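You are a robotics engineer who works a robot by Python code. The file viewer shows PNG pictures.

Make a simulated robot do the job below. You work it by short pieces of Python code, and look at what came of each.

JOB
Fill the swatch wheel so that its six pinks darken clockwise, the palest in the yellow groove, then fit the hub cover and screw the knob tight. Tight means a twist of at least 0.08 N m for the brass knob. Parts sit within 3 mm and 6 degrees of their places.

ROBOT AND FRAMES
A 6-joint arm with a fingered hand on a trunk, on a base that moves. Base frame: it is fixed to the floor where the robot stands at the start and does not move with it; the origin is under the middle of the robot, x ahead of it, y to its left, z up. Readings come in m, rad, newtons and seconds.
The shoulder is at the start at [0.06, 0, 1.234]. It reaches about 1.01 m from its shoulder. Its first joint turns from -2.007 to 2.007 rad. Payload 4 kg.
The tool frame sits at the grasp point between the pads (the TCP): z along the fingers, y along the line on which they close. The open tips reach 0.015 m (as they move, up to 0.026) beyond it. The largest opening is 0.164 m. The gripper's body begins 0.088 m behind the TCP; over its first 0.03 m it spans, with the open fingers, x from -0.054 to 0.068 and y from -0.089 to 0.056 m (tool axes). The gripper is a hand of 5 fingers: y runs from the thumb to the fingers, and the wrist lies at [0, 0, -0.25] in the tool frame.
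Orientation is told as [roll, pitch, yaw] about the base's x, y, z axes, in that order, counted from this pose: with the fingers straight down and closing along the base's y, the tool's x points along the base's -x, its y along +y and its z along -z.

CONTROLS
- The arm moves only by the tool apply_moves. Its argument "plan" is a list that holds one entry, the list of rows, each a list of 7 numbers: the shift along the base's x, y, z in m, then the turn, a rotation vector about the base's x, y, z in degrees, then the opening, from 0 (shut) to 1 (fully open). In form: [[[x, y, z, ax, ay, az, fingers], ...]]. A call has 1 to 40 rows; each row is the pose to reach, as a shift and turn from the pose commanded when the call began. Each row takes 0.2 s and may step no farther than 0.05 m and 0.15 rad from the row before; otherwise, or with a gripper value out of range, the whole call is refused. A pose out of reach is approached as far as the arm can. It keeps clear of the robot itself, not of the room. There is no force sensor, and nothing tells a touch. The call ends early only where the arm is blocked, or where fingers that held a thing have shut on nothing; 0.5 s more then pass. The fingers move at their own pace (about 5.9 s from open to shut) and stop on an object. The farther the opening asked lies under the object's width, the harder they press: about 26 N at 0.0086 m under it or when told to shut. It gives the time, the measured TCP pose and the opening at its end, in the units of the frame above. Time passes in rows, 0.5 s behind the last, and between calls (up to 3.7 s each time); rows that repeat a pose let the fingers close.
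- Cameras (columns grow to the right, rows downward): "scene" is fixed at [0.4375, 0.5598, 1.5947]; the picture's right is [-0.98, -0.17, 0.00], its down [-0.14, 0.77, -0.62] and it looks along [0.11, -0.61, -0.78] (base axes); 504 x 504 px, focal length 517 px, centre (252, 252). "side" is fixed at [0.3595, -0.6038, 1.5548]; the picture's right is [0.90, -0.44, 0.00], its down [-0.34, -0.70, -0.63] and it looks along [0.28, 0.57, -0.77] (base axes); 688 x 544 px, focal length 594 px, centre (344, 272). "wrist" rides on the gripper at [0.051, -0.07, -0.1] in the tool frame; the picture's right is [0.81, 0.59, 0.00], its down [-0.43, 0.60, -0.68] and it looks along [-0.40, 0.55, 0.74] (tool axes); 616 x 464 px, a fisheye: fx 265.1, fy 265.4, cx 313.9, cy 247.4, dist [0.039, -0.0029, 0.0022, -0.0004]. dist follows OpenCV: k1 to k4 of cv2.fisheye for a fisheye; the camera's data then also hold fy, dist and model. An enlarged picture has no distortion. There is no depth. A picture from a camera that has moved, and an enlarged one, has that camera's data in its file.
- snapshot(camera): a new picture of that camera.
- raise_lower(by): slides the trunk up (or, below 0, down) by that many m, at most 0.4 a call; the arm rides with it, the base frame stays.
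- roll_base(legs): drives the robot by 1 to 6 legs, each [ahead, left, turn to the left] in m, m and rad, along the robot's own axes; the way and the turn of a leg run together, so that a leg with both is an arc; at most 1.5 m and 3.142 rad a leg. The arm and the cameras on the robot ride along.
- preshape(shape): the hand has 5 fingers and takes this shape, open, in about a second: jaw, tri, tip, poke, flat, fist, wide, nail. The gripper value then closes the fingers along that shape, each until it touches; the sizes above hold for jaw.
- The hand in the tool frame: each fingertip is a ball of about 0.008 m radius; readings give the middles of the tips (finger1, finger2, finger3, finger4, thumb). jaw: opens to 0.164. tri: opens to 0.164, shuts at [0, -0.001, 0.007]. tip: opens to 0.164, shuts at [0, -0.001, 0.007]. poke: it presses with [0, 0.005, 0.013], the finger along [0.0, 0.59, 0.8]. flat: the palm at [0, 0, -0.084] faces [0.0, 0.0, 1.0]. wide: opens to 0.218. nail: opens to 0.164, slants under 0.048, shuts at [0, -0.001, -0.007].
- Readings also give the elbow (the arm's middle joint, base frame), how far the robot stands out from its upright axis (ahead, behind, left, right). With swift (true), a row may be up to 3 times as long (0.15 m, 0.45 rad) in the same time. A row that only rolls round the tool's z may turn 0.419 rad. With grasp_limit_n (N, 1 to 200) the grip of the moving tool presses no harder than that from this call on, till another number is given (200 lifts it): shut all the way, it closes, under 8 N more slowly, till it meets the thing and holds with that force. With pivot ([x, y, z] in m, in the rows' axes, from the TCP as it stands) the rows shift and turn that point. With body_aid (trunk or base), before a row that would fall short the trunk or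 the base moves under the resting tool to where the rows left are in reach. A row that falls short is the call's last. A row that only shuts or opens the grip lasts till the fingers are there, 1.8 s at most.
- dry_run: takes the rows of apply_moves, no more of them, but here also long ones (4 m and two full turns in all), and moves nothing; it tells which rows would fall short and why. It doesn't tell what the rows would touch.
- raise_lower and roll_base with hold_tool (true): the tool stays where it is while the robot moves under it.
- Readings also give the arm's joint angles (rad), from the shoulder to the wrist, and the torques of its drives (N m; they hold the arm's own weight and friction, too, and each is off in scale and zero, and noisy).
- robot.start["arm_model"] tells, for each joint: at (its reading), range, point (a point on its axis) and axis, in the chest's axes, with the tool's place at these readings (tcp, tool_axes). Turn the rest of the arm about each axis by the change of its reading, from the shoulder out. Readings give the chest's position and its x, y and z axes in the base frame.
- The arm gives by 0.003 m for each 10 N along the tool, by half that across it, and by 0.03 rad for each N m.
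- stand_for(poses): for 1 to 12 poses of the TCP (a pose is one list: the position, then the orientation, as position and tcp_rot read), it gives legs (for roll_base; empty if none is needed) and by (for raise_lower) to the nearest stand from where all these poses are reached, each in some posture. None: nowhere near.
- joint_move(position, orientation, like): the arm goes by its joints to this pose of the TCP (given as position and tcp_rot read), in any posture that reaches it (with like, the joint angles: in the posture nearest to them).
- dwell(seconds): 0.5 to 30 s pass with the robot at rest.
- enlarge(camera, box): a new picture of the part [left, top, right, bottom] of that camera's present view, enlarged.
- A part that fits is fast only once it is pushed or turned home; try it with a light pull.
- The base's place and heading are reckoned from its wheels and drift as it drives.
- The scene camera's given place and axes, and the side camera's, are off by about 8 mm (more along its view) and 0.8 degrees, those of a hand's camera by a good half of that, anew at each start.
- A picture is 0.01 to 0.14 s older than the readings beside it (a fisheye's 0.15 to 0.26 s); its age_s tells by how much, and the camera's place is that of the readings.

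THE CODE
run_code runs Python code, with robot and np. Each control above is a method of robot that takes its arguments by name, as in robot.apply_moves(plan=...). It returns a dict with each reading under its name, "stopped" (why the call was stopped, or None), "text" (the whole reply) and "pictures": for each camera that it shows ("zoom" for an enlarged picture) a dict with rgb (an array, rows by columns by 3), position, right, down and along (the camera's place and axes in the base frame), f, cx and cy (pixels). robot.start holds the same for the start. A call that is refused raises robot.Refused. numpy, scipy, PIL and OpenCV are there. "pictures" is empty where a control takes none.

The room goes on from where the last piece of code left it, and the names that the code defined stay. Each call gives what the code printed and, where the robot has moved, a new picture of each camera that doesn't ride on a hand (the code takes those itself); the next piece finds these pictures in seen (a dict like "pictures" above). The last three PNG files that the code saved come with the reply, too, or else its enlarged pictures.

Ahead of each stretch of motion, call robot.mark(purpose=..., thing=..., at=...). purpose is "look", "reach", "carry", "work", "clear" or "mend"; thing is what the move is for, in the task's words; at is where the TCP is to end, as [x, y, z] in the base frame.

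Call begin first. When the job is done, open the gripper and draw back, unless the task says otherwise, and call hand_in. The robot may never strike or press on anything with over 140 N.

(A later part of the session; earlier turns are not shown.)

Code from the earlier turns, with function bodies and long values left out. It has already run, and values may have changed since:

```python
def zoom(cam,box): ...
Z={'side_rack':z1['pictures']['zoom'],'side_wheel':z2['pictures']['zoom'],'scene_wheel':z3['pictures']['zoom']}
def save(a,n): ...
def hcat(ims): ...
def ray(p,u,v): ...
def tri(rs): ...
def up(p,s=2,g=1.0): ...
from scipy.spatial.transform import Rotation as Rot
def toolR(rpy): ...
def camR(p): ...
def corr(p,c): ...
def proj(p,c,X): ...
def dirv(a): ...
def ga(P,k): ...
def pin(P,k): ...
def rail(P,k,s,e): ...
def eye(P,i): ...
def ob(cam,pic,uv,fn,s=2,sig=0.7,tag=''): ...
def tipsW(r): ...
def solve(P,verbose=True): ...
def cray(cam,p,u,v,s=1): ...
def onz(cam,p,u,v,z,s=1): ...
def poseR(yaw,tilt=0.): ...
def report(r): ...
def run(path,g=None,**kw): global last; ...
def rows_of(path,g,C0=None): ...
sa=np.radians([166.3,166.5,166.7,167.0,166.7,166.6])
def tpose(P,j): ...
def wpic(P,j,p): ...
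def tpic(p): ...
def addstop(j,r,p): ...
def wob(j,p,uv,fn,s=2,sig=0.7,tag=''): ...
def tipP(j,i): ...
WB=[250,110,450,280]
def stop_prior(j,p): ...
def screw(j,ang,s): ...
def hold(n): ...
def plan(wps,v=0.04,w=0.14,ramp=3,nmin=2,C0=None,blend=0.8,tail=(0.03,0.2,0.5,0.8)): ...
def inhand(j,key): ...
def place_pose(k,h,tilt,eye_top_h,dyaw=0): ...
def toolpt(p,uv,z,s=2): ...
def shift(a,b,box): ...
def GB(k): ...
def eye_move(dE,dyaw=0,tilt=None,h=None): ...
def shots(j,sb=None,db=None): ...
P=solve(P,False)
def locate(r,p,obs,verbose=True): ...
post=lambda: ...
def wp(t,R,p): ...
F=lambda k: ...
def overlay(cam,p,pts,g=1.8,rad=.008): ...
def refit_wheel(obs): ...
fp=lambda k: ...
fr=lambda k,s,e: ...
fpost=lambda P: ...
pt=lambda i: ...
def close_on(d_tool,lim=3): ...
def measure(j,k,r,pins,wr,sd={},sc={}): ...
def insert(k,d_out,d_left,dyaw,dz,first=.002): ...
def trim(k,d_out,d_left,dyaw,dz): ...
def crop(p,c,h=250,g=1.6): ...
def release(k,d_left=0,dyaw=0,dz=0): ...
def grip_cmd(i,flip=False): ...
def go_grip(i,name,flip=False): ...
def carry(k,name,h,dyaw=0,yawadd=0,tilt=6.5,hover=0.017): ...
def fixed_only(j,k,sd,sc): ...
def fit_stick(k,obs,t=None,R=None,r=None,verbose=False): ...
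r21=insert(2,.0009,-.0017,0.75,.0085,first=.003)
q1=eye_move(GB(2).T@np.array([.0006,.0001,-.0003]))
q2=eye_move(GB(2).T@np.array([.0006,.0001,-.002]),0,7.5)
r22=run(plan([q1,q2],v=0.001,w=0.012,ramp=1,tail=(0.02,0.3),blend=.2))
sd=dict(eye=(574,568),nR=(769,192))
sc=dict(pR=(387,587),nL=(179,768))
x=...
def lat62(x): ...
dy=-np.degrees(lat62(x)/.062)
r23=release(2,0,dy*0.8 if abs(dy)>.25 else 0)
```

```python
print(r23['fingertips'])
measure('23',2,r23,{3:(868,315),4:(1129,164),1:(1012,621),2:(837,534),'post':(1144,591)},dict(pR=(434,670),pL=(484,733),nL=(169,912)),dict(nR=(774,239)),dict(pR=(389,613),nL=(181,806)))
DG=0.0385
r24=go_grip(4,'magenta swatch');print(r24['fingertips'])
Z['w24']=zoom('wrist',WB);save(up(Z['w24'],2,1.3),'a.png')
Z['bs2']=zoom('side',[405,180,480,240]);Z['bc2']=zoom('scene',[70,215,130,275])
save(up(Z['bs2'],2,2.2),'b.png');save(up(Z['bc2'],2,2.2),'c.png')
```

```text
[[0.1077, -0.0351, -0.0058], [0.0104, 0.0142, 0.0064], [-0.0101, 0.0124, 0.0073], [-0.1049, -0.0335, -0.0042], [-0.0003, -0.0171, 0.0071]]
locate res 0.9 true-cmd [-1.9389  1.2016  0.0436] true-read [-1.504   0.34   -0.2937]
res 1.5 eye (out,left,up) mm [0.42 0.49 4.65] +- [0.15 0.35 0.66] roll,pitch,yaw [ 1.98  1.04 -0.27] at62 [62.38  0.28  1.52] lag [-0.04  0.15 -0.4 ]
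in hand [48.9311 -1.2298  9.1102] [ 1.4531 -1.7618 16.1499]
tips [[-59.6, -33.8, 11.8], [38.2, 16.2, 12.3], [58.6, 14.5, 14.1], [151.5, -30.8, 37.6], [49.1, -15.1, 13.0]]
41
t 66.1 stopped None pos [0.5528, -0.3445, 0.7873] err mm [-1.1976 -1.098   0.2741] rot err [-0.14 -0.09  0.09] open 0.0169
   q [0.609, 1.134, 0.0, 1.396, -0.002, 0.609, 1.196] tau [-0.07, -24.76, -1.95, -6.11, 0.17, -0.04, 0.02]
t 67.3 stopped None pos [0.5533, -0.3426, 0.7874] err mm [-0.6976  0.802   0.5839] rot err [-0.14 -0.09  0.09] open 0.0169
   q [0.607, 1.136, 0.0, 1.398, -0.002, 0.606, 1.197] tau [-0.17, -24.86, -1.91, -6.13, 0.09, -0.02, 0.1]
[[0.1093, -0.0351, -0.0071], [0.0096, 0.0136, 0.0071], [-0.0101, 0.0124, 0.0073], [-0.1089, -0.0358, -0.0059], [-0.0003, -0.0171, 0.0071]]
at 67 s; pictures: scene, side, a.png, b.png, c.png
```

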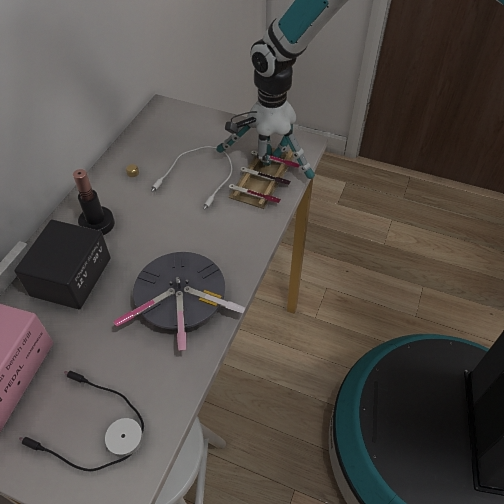

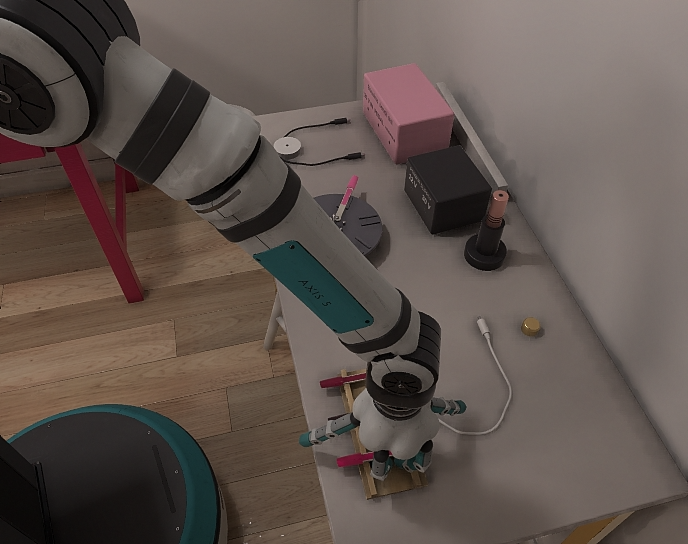

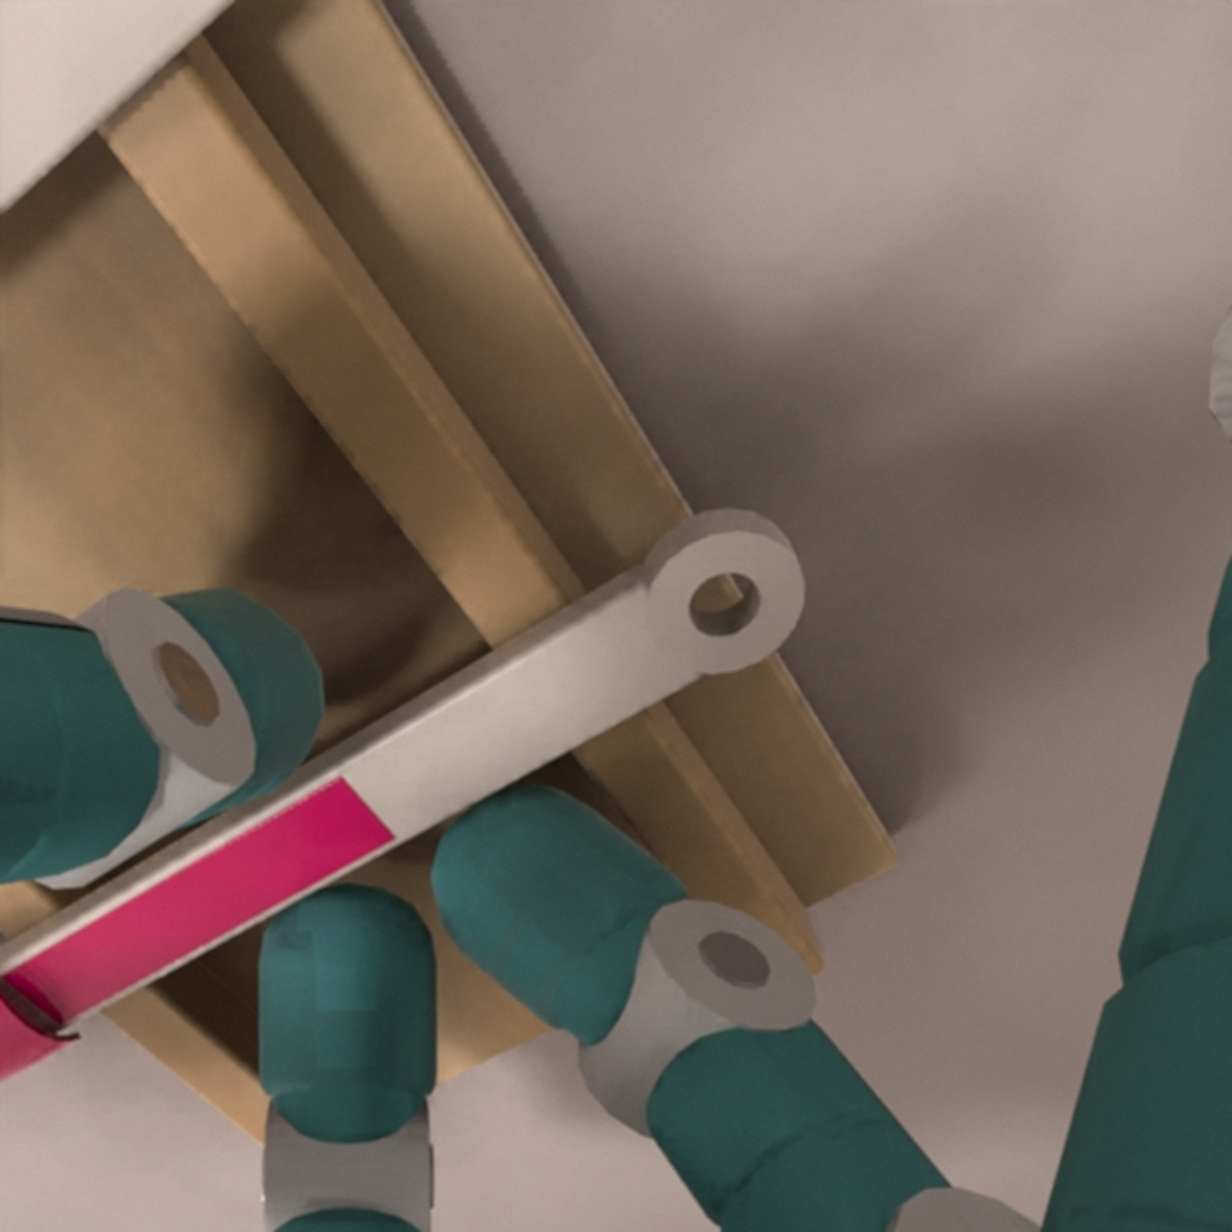

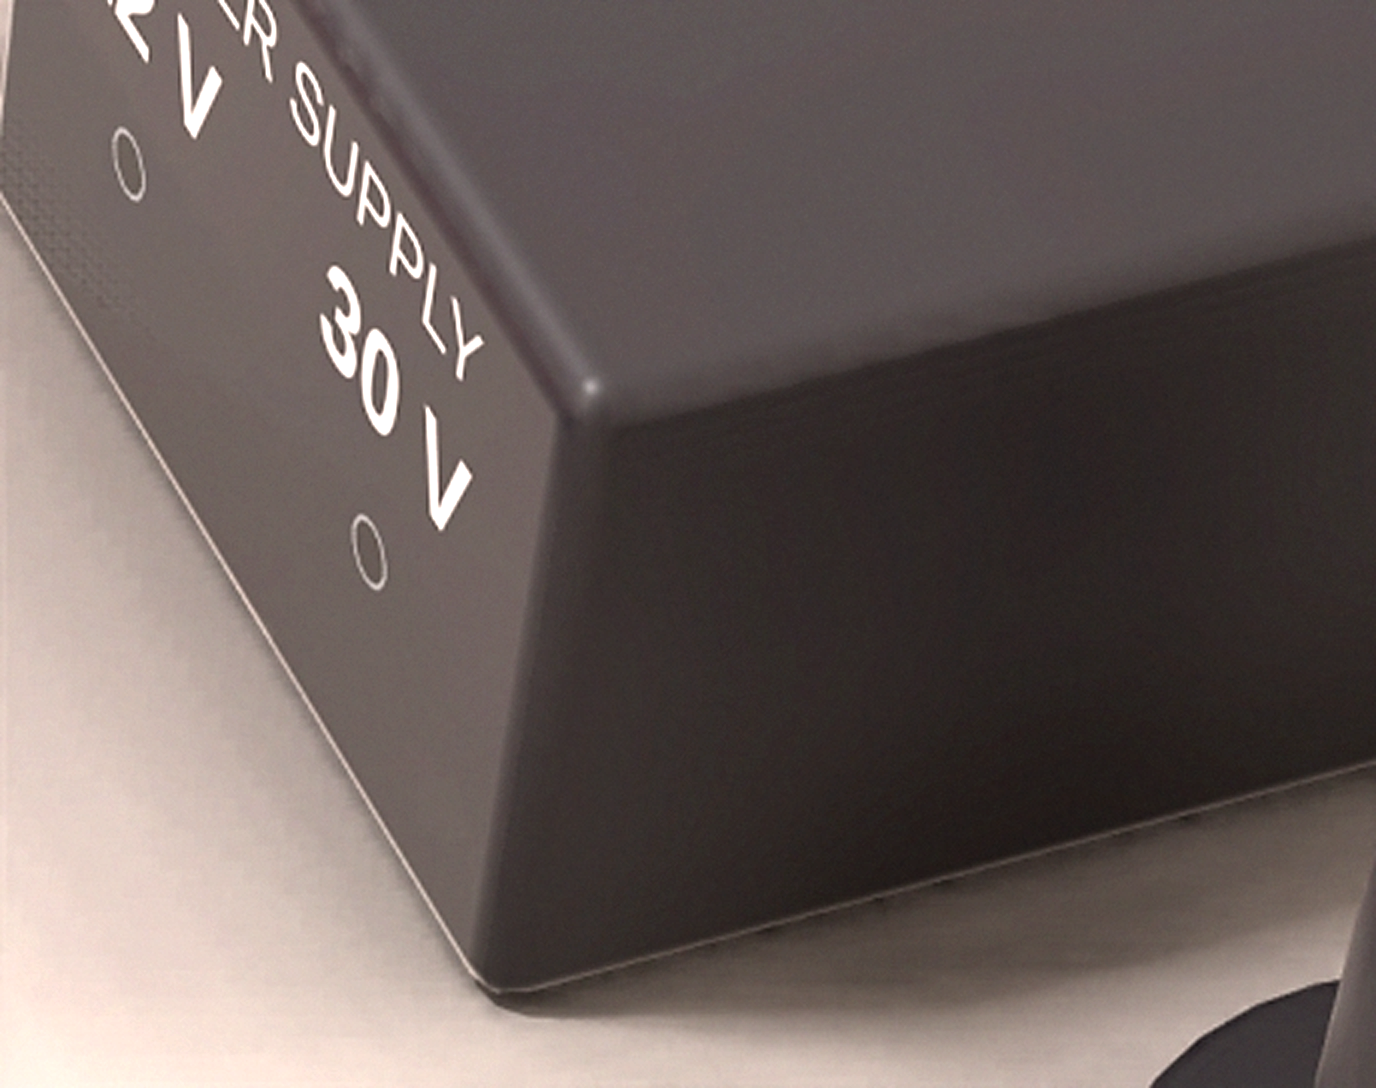

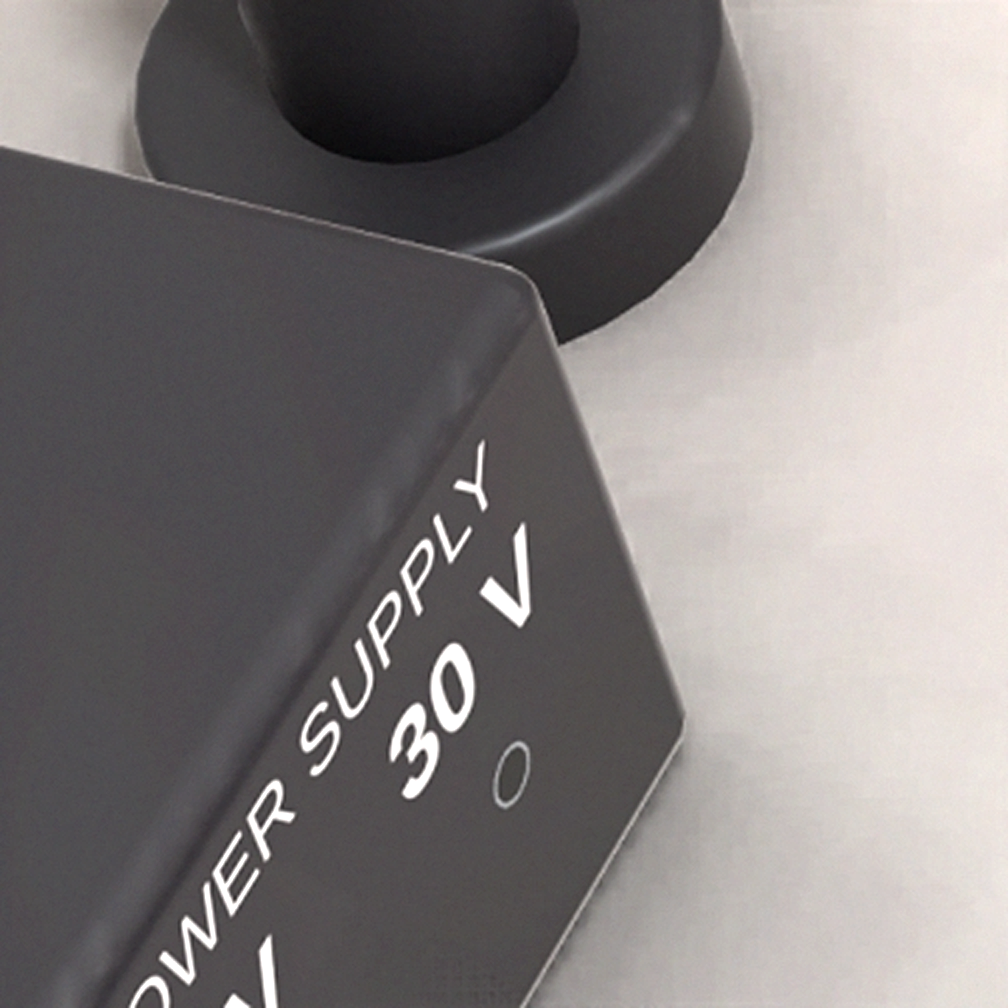

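```python
print('corner',tri([cray('side',Z['bs2'],582,410,2),cray('scene',Z['bc2'],528,268,2)]))
t,R=locate(r24,Z['w24'],[(eye(P,4),(725,604)),(pt(4),(369,807))])
g_=R.T@(eye(P,4)+dirv(sa[4])*DG-t)*1000;print('eye',R.T@(eye(P,4)-t)*1000,'grip',g_)
dz=np.clip((g_[2]-5.8)/1000,0,.0015)
r=close_on([0,0,dz])
assert 0.007<r['opening']<0.0118
OFF=np.array([-0.0012,0.001,-0.0006])
r25=carry(3,'magenta swatch',np.array([.0395,-.0015,.006]),0.3,tilt=7.5,hover=.016);print(r25['fingertips'],tipsW(r25)[3])
shots('25',[95,225,195,325],[305,170,419,260])
```

```text
corner (array([ 0.8224, -0.0105,  0.8445]), [0.0007, 0.0007])
locate res 1.4 true-cmd [ 0.2469  0.2276 -0.6607] true-read [ 0.9446 -0.5744 -1.2446]
eye [38.9733 -1.5405  5.8296] grip [ 0.4733 -1.5931  5.8355]
t 68.4 stopped None pos [0.5535, -0.3427, 0.7874] err mm [-0.4976  0.702   0.6194] rot err [-0.14 -0.09  0.09] open 0.0089
   q [0.607, 1.136, 0.0, 1.398, -0.002, 0.606, 1.197] tau [0.02, -24.36, -1.89, -6.25, 0.14, 0.03, 0.04]
[[0.1061, -0.0345, -0.0053], [0.0074, 0.0097, 0.007], [-0.0069, 0.0102, 0.0074], [-0.1071, -0.0348, -0.0053], [0.0007, -0.0136, 0.0068]]
33 [0.7154 0.0454 0.8246] -12.497001180191205
every row is in reach
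t 75.1 stopped None pos [0.7157, 0.0478, 0.8255] err mm [0.3367 2.3762 0.8676] rot err [-0.21 -0.43 -0.24] open 0.0097
   q [-0.089, 1.105, 0.0, 1.335, -0.082, 0.569, -1.194] tau [0.54, -24.25, -1.96, -6.73, -0.1, -0.29, 0.08]
[[0.1011, -0.0335, -0.0016], [0.0084, 0.0101, 0.0069], [-0.0085, 0.0104, 0.0067], [-0.1071, -0.0348, -0.0053], [0.0007, -0.0136, 0.0068]] [ 0.8108 -0.0093  0.8457]
at 75 s; pictures: scene, side, a.png, b.png, c.png
```

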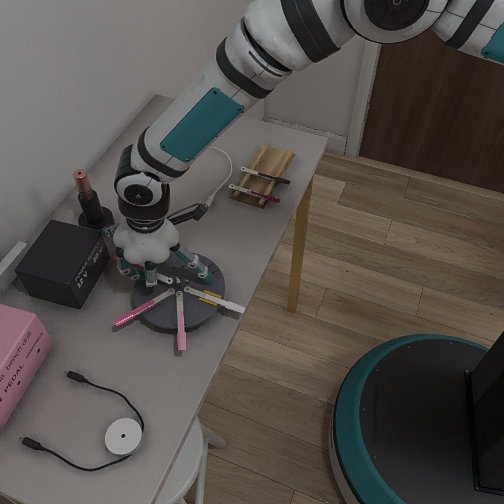

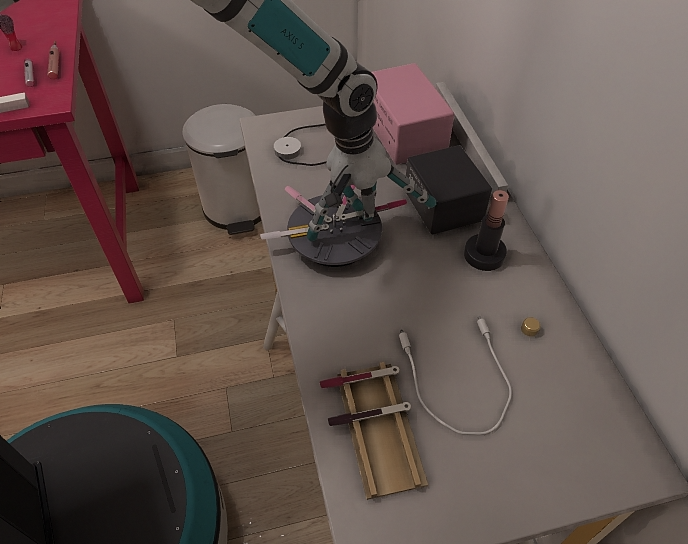

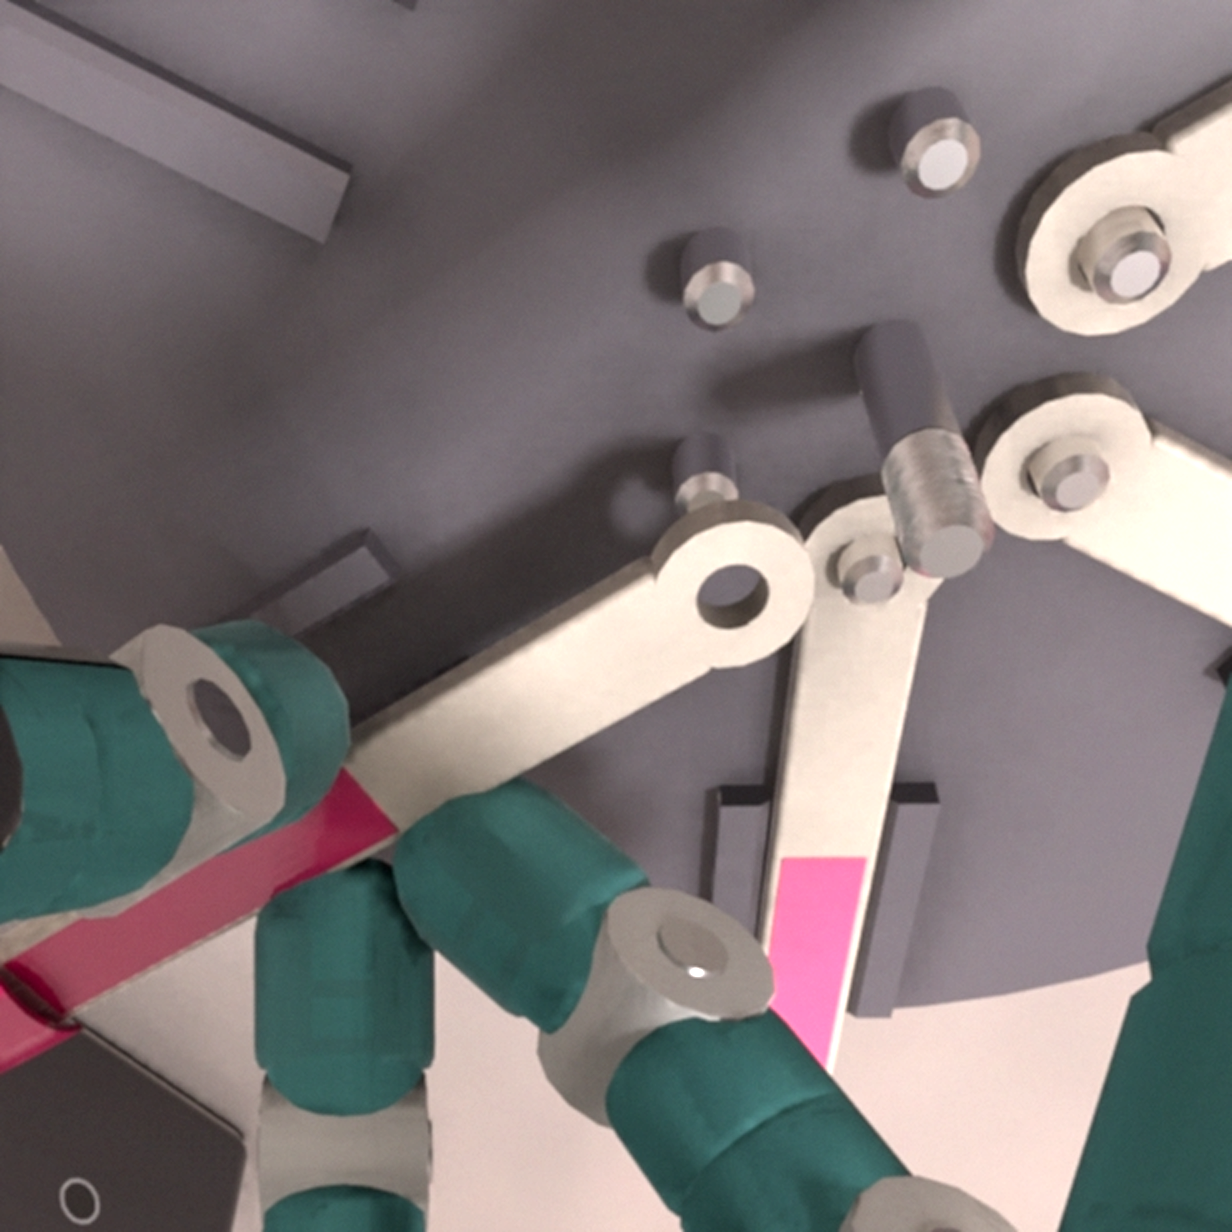

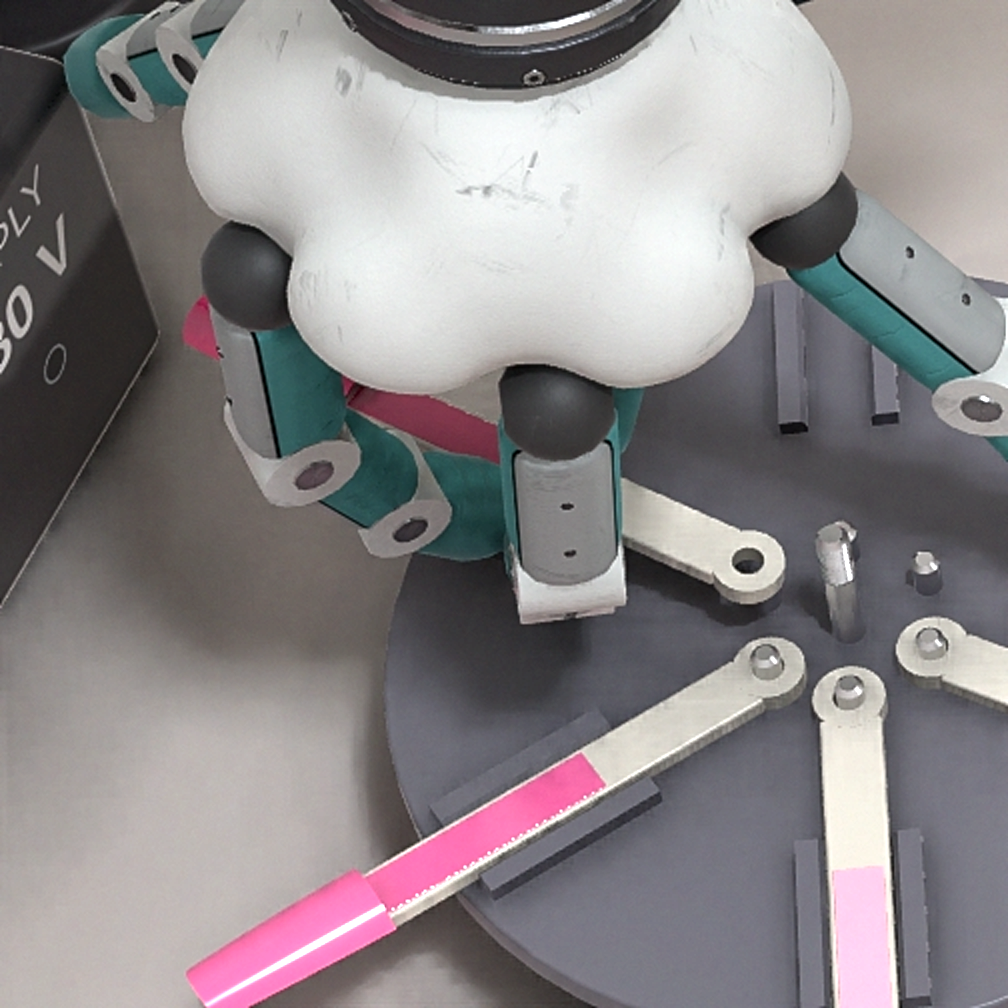

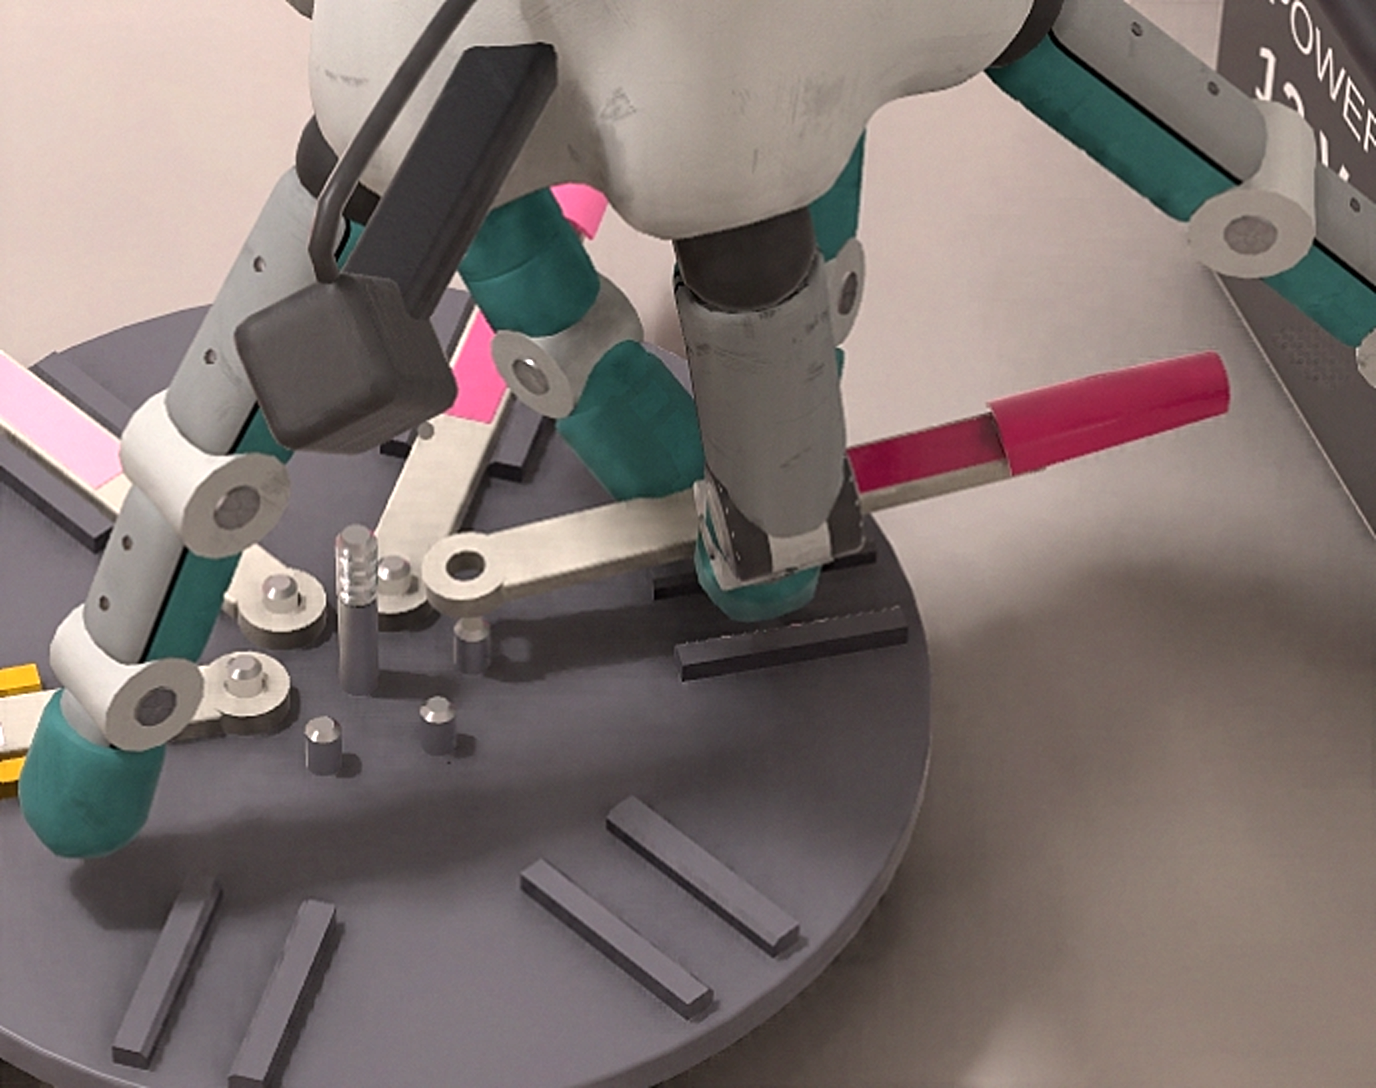

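```python
sd=dict(eye=(465,566),nR=(1011,475));sc=dict(eye=(747,561))
pins25={4:(718,302),5:(943,165),0:(1135,274),1:(1079,488),2:(876,584),'post':(951,550)}
x,H=measure('25',3,r25,pins25,dict(eye=(733,596),pR=(345,768),pL=(398,829),nL=(81,1027)),sd,sc)
tp=F(3)+np.array([[0,0,0]])
Z['bs3']=zoom('side',[400,172,460,220]);Z['bc3']=zoom('scene',[85,212,125,252])
save(overlay('side',Z['bs3'],tipsW(r25)[3:4],2.2),'a.png');save(overlay('scene',Z['bc3'],tipsW(r25)[3:4],2.2),'b.png')
print(shift(Z['bs2'],zoom('side',[405,180,480,240]),(300,700,900,1080)))
```

```text
locate res 1.2 true-cmd [-0.4154  3.9863  1.2359] true-read [-0.7521  1.6101  0.3682]
res 1.7 eye (out,left,up) mm [-0.23  3.3  16.79] +- [0.13 0.19 0.25] roll,pitch,yaw [-0.26 -6.35 -0.93] at62 [61.6   2.3  21.66] lag [0.32 0.01 0.87]
in hand [39.5809 -1.4402  5.8293] [-8.3925 -2.2309  7.2175]
tips [[-62.2, -28.8, 15.6], [30.8, 14.9, 20.1], [47.5, 15.2, 22.6], [143.5, -30.0, 48.3], [38.4, -8.8, 21.3]]
[-10.9708 -17.1573]
at 75 s; pictures: a.png, b.png
```

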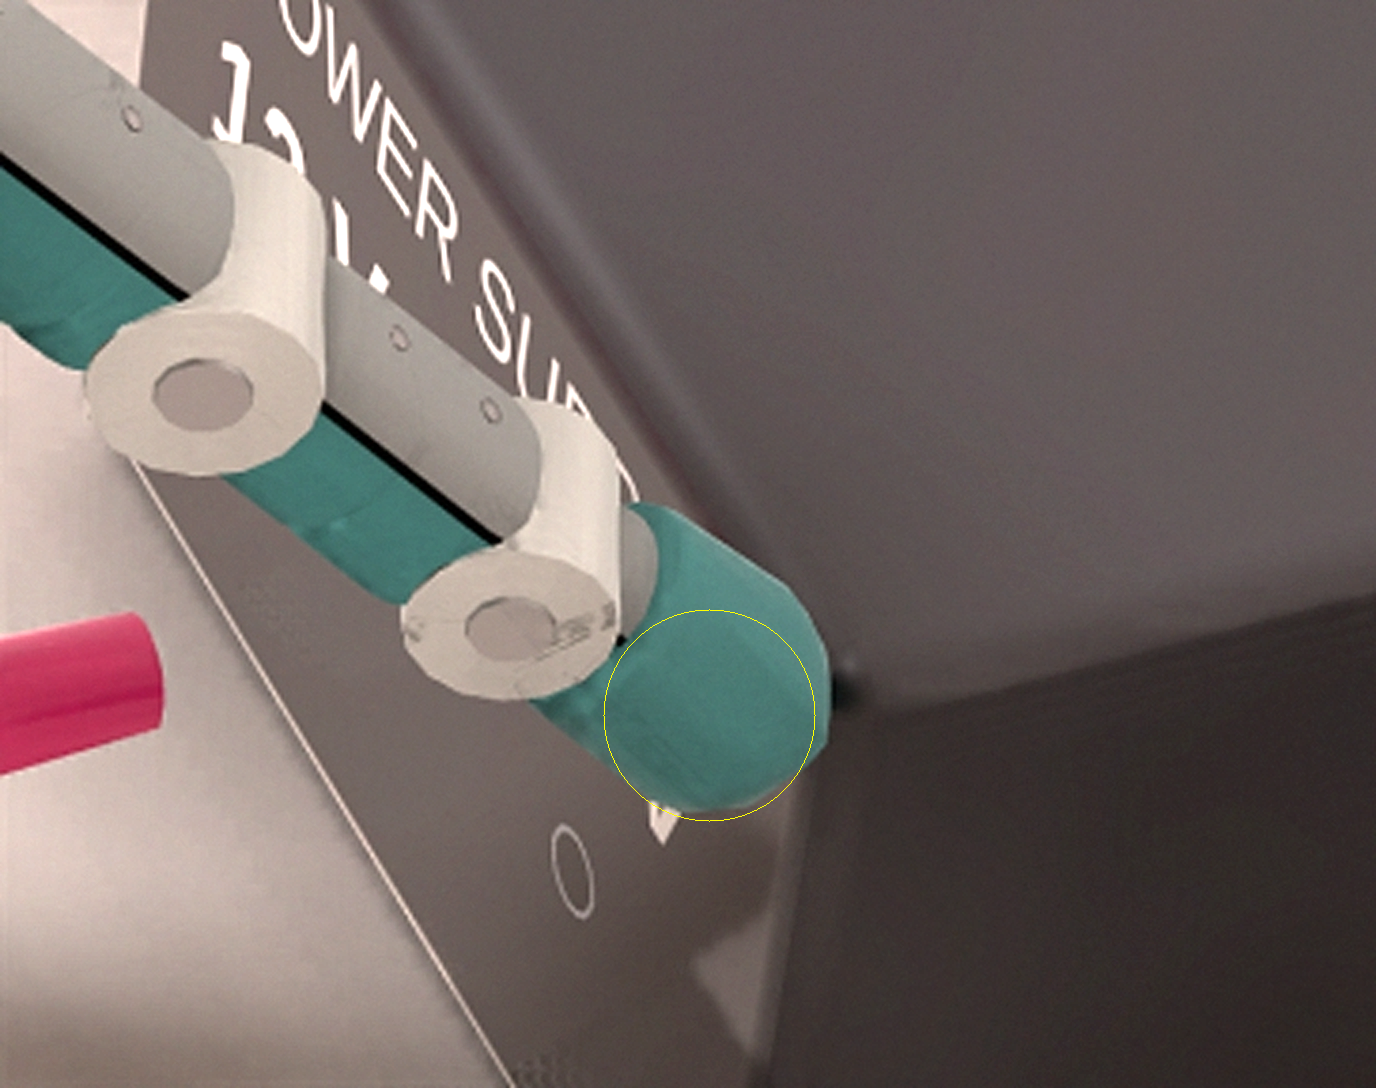

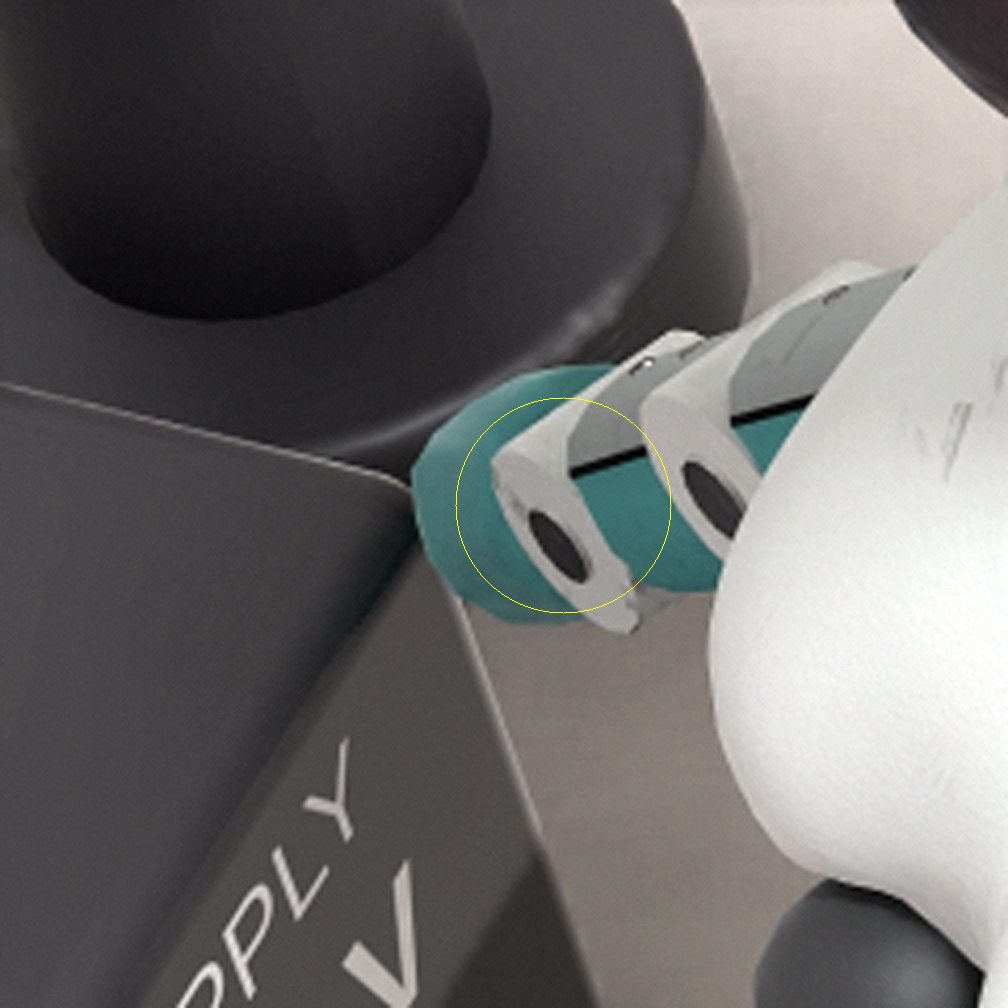

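```python
print(onz('side',Z['bs2'],369,552,.8,2)-onz('side',Z['bs3'],573,871,.8,2))
q=eye_move(GB(3).T@np.array([-.0003,-.0012,-.0002]),0.5)
path=plan([q],v=0.0004,w=0.003,ramp=1,tail=(0.05,0.4));print(len(path))
r26=run(path,grasp_limit_n=5);print(r26['fingertips'],tipsW(r26)[3])
shots('26',[95,225,195,325],[325,170,439,260])
```

```text
[-0.0001 -0.      0.    ]
5
t 76.2 stopped None pos [0.7161, 0.0464, 0.8249] err mm [1.2361 1.7491 0.4676] rot err [-0.16 -0.73 -0.15] open 0.0098
   q [-0.086, 1.101, 0.0, 1.344, -0.08, 0.56, -1.206] tau [0.28, -22.93, -1.9, -5.84, 0.16, 0.25, 0.07]
[[0.0936, -0.0306, 0.0024], [0.0084, 0.0101, 0.0069], [-0.0071, 0.0099, 0.0071], [-0.1067, -0.0337, -0.0062], [0.0007, -0.0136, 0.0068]] [ 0.8114 -0.0086  0.8463]
at 76 s; pictures: scene, side, a.png, b.png, c.png
```

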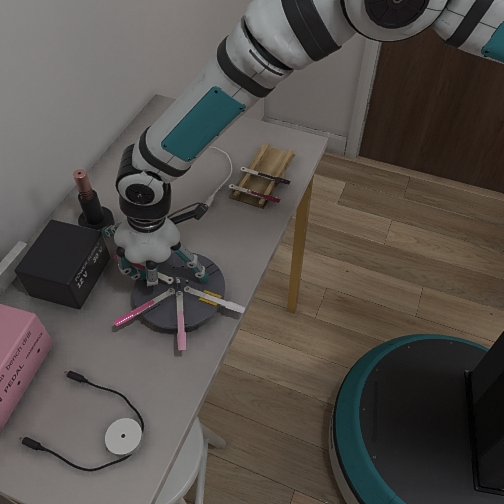

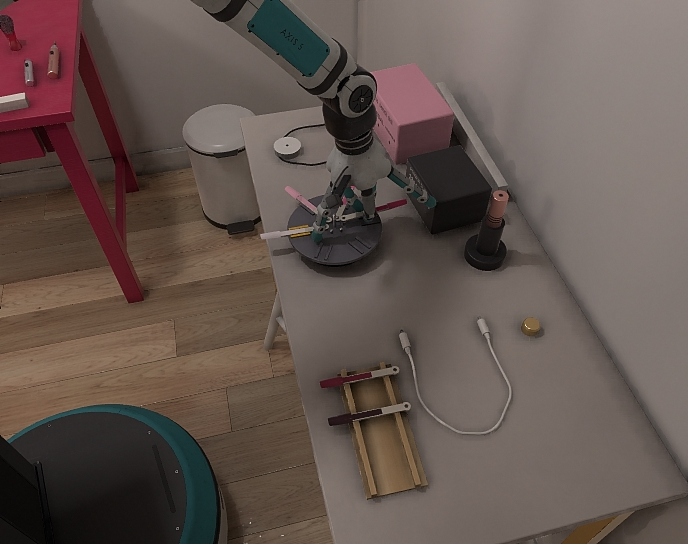

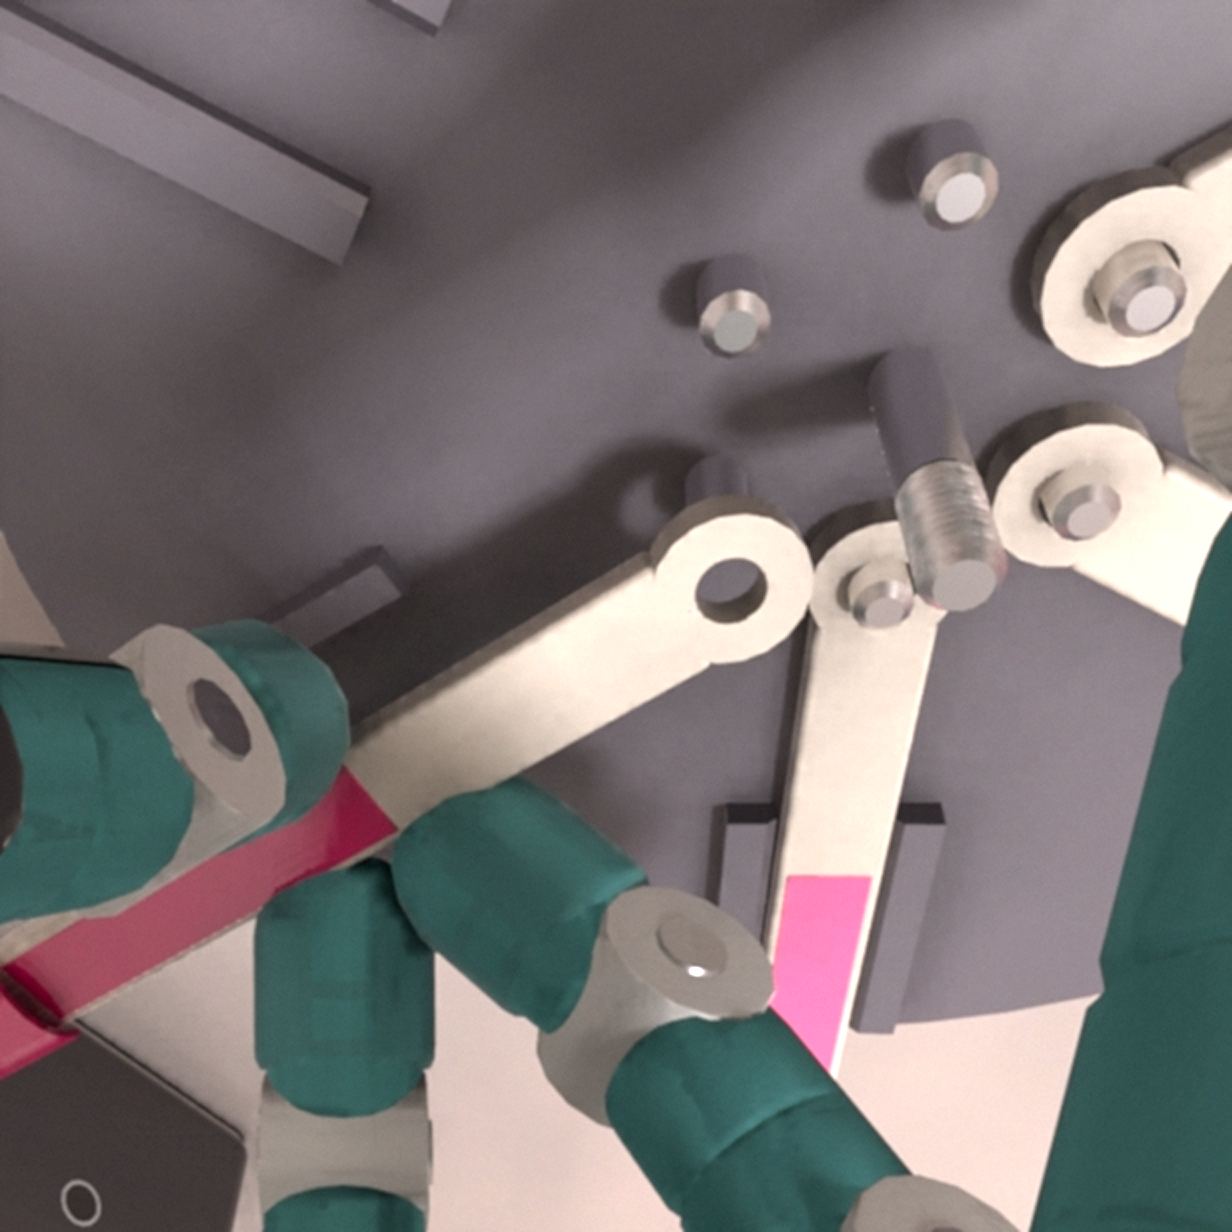

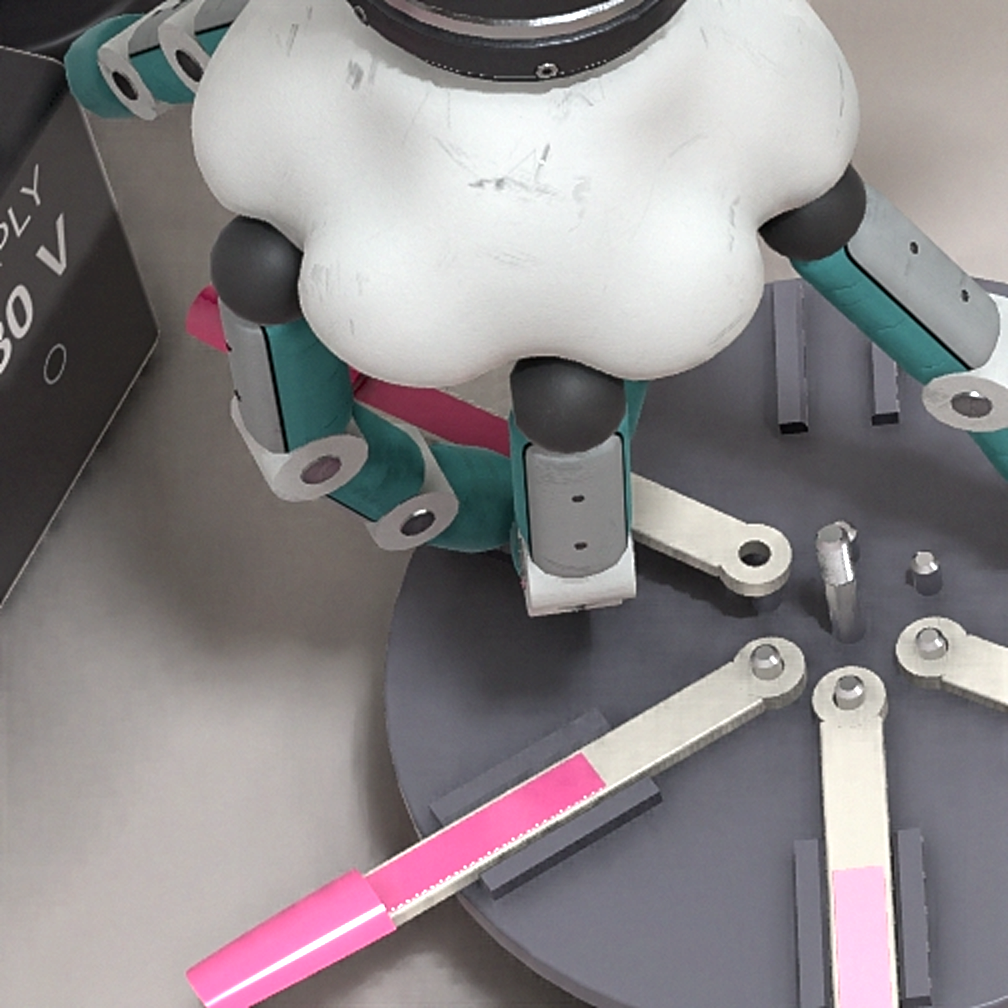

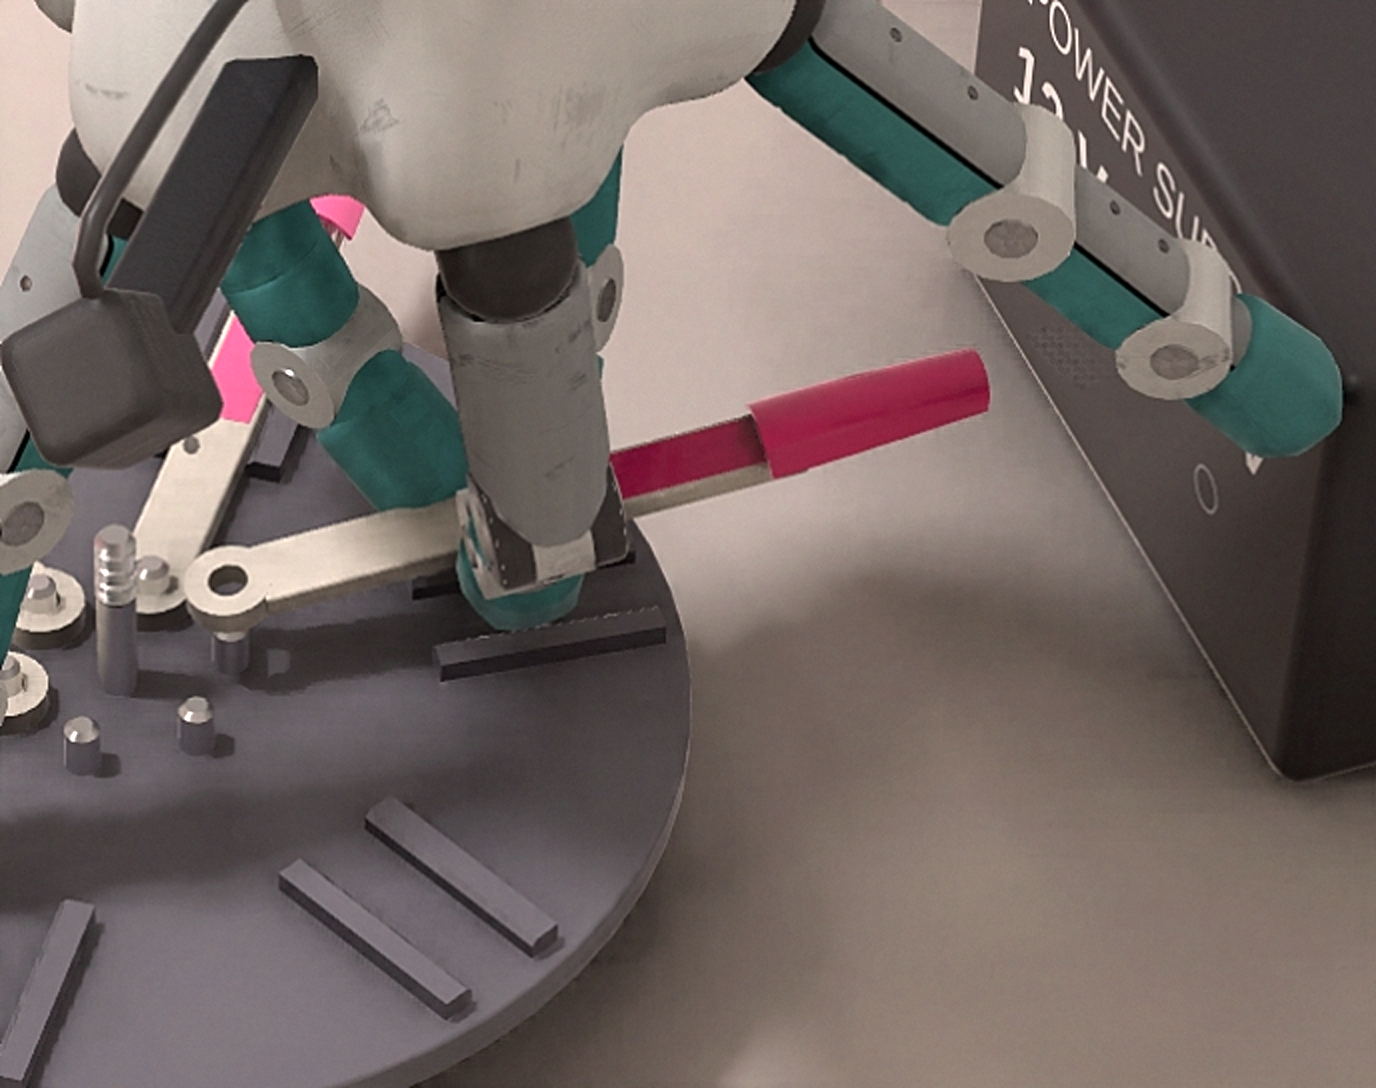

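```python
q1=eye_move(GB(3).T@np.array([-.0052,-.0005,.002]),0,7.5);q2=eye_move(GB(3).T@np.array([.0003,-.0005,.0005]),0.2,5.7)
robot.mark(purpose='mend',thing='magenta swatch',at=[float(x) for x in q2[0]])
path=plan([q1,q2],v=0.002,w=0.012,ramp=1,tail=(0.02,0.1,0.5),blend=.1);print(len(path))
r27=run(path,grasp_limit_n=4);print(r27['fingertips'],tipsW(r27)[3])
shots('27',[95,225,195,325],[325,170,439,260])
```

```text
9
t 79.0 stopped None pos [0.717, 0.0458, 0.8243] err mm [1.6136 1.6371 0.5817] rot err [ 0.15 -0.12  0.07] open 0.0097
   q [-0.079, 1.121, 0.0, 1.3, -0.044, 0.62, -1.253] tau [0.29, -25.69, -1.96, -7.02, 0.08, -0.13, 0.0]
[[0.0969, -0.0318, 0.0009], [0.0084, 0.0101, 0.0069], [-0.0071, 0.0099, 0.0071], [-0.1041, -0.0343, -0.0023], [0.0007, -0.0136, 0.0068]] [ 0.8112 -0.0088  0.837 ]
at 79 s; pictures: scene, side, a.png, b.png, c.png
```

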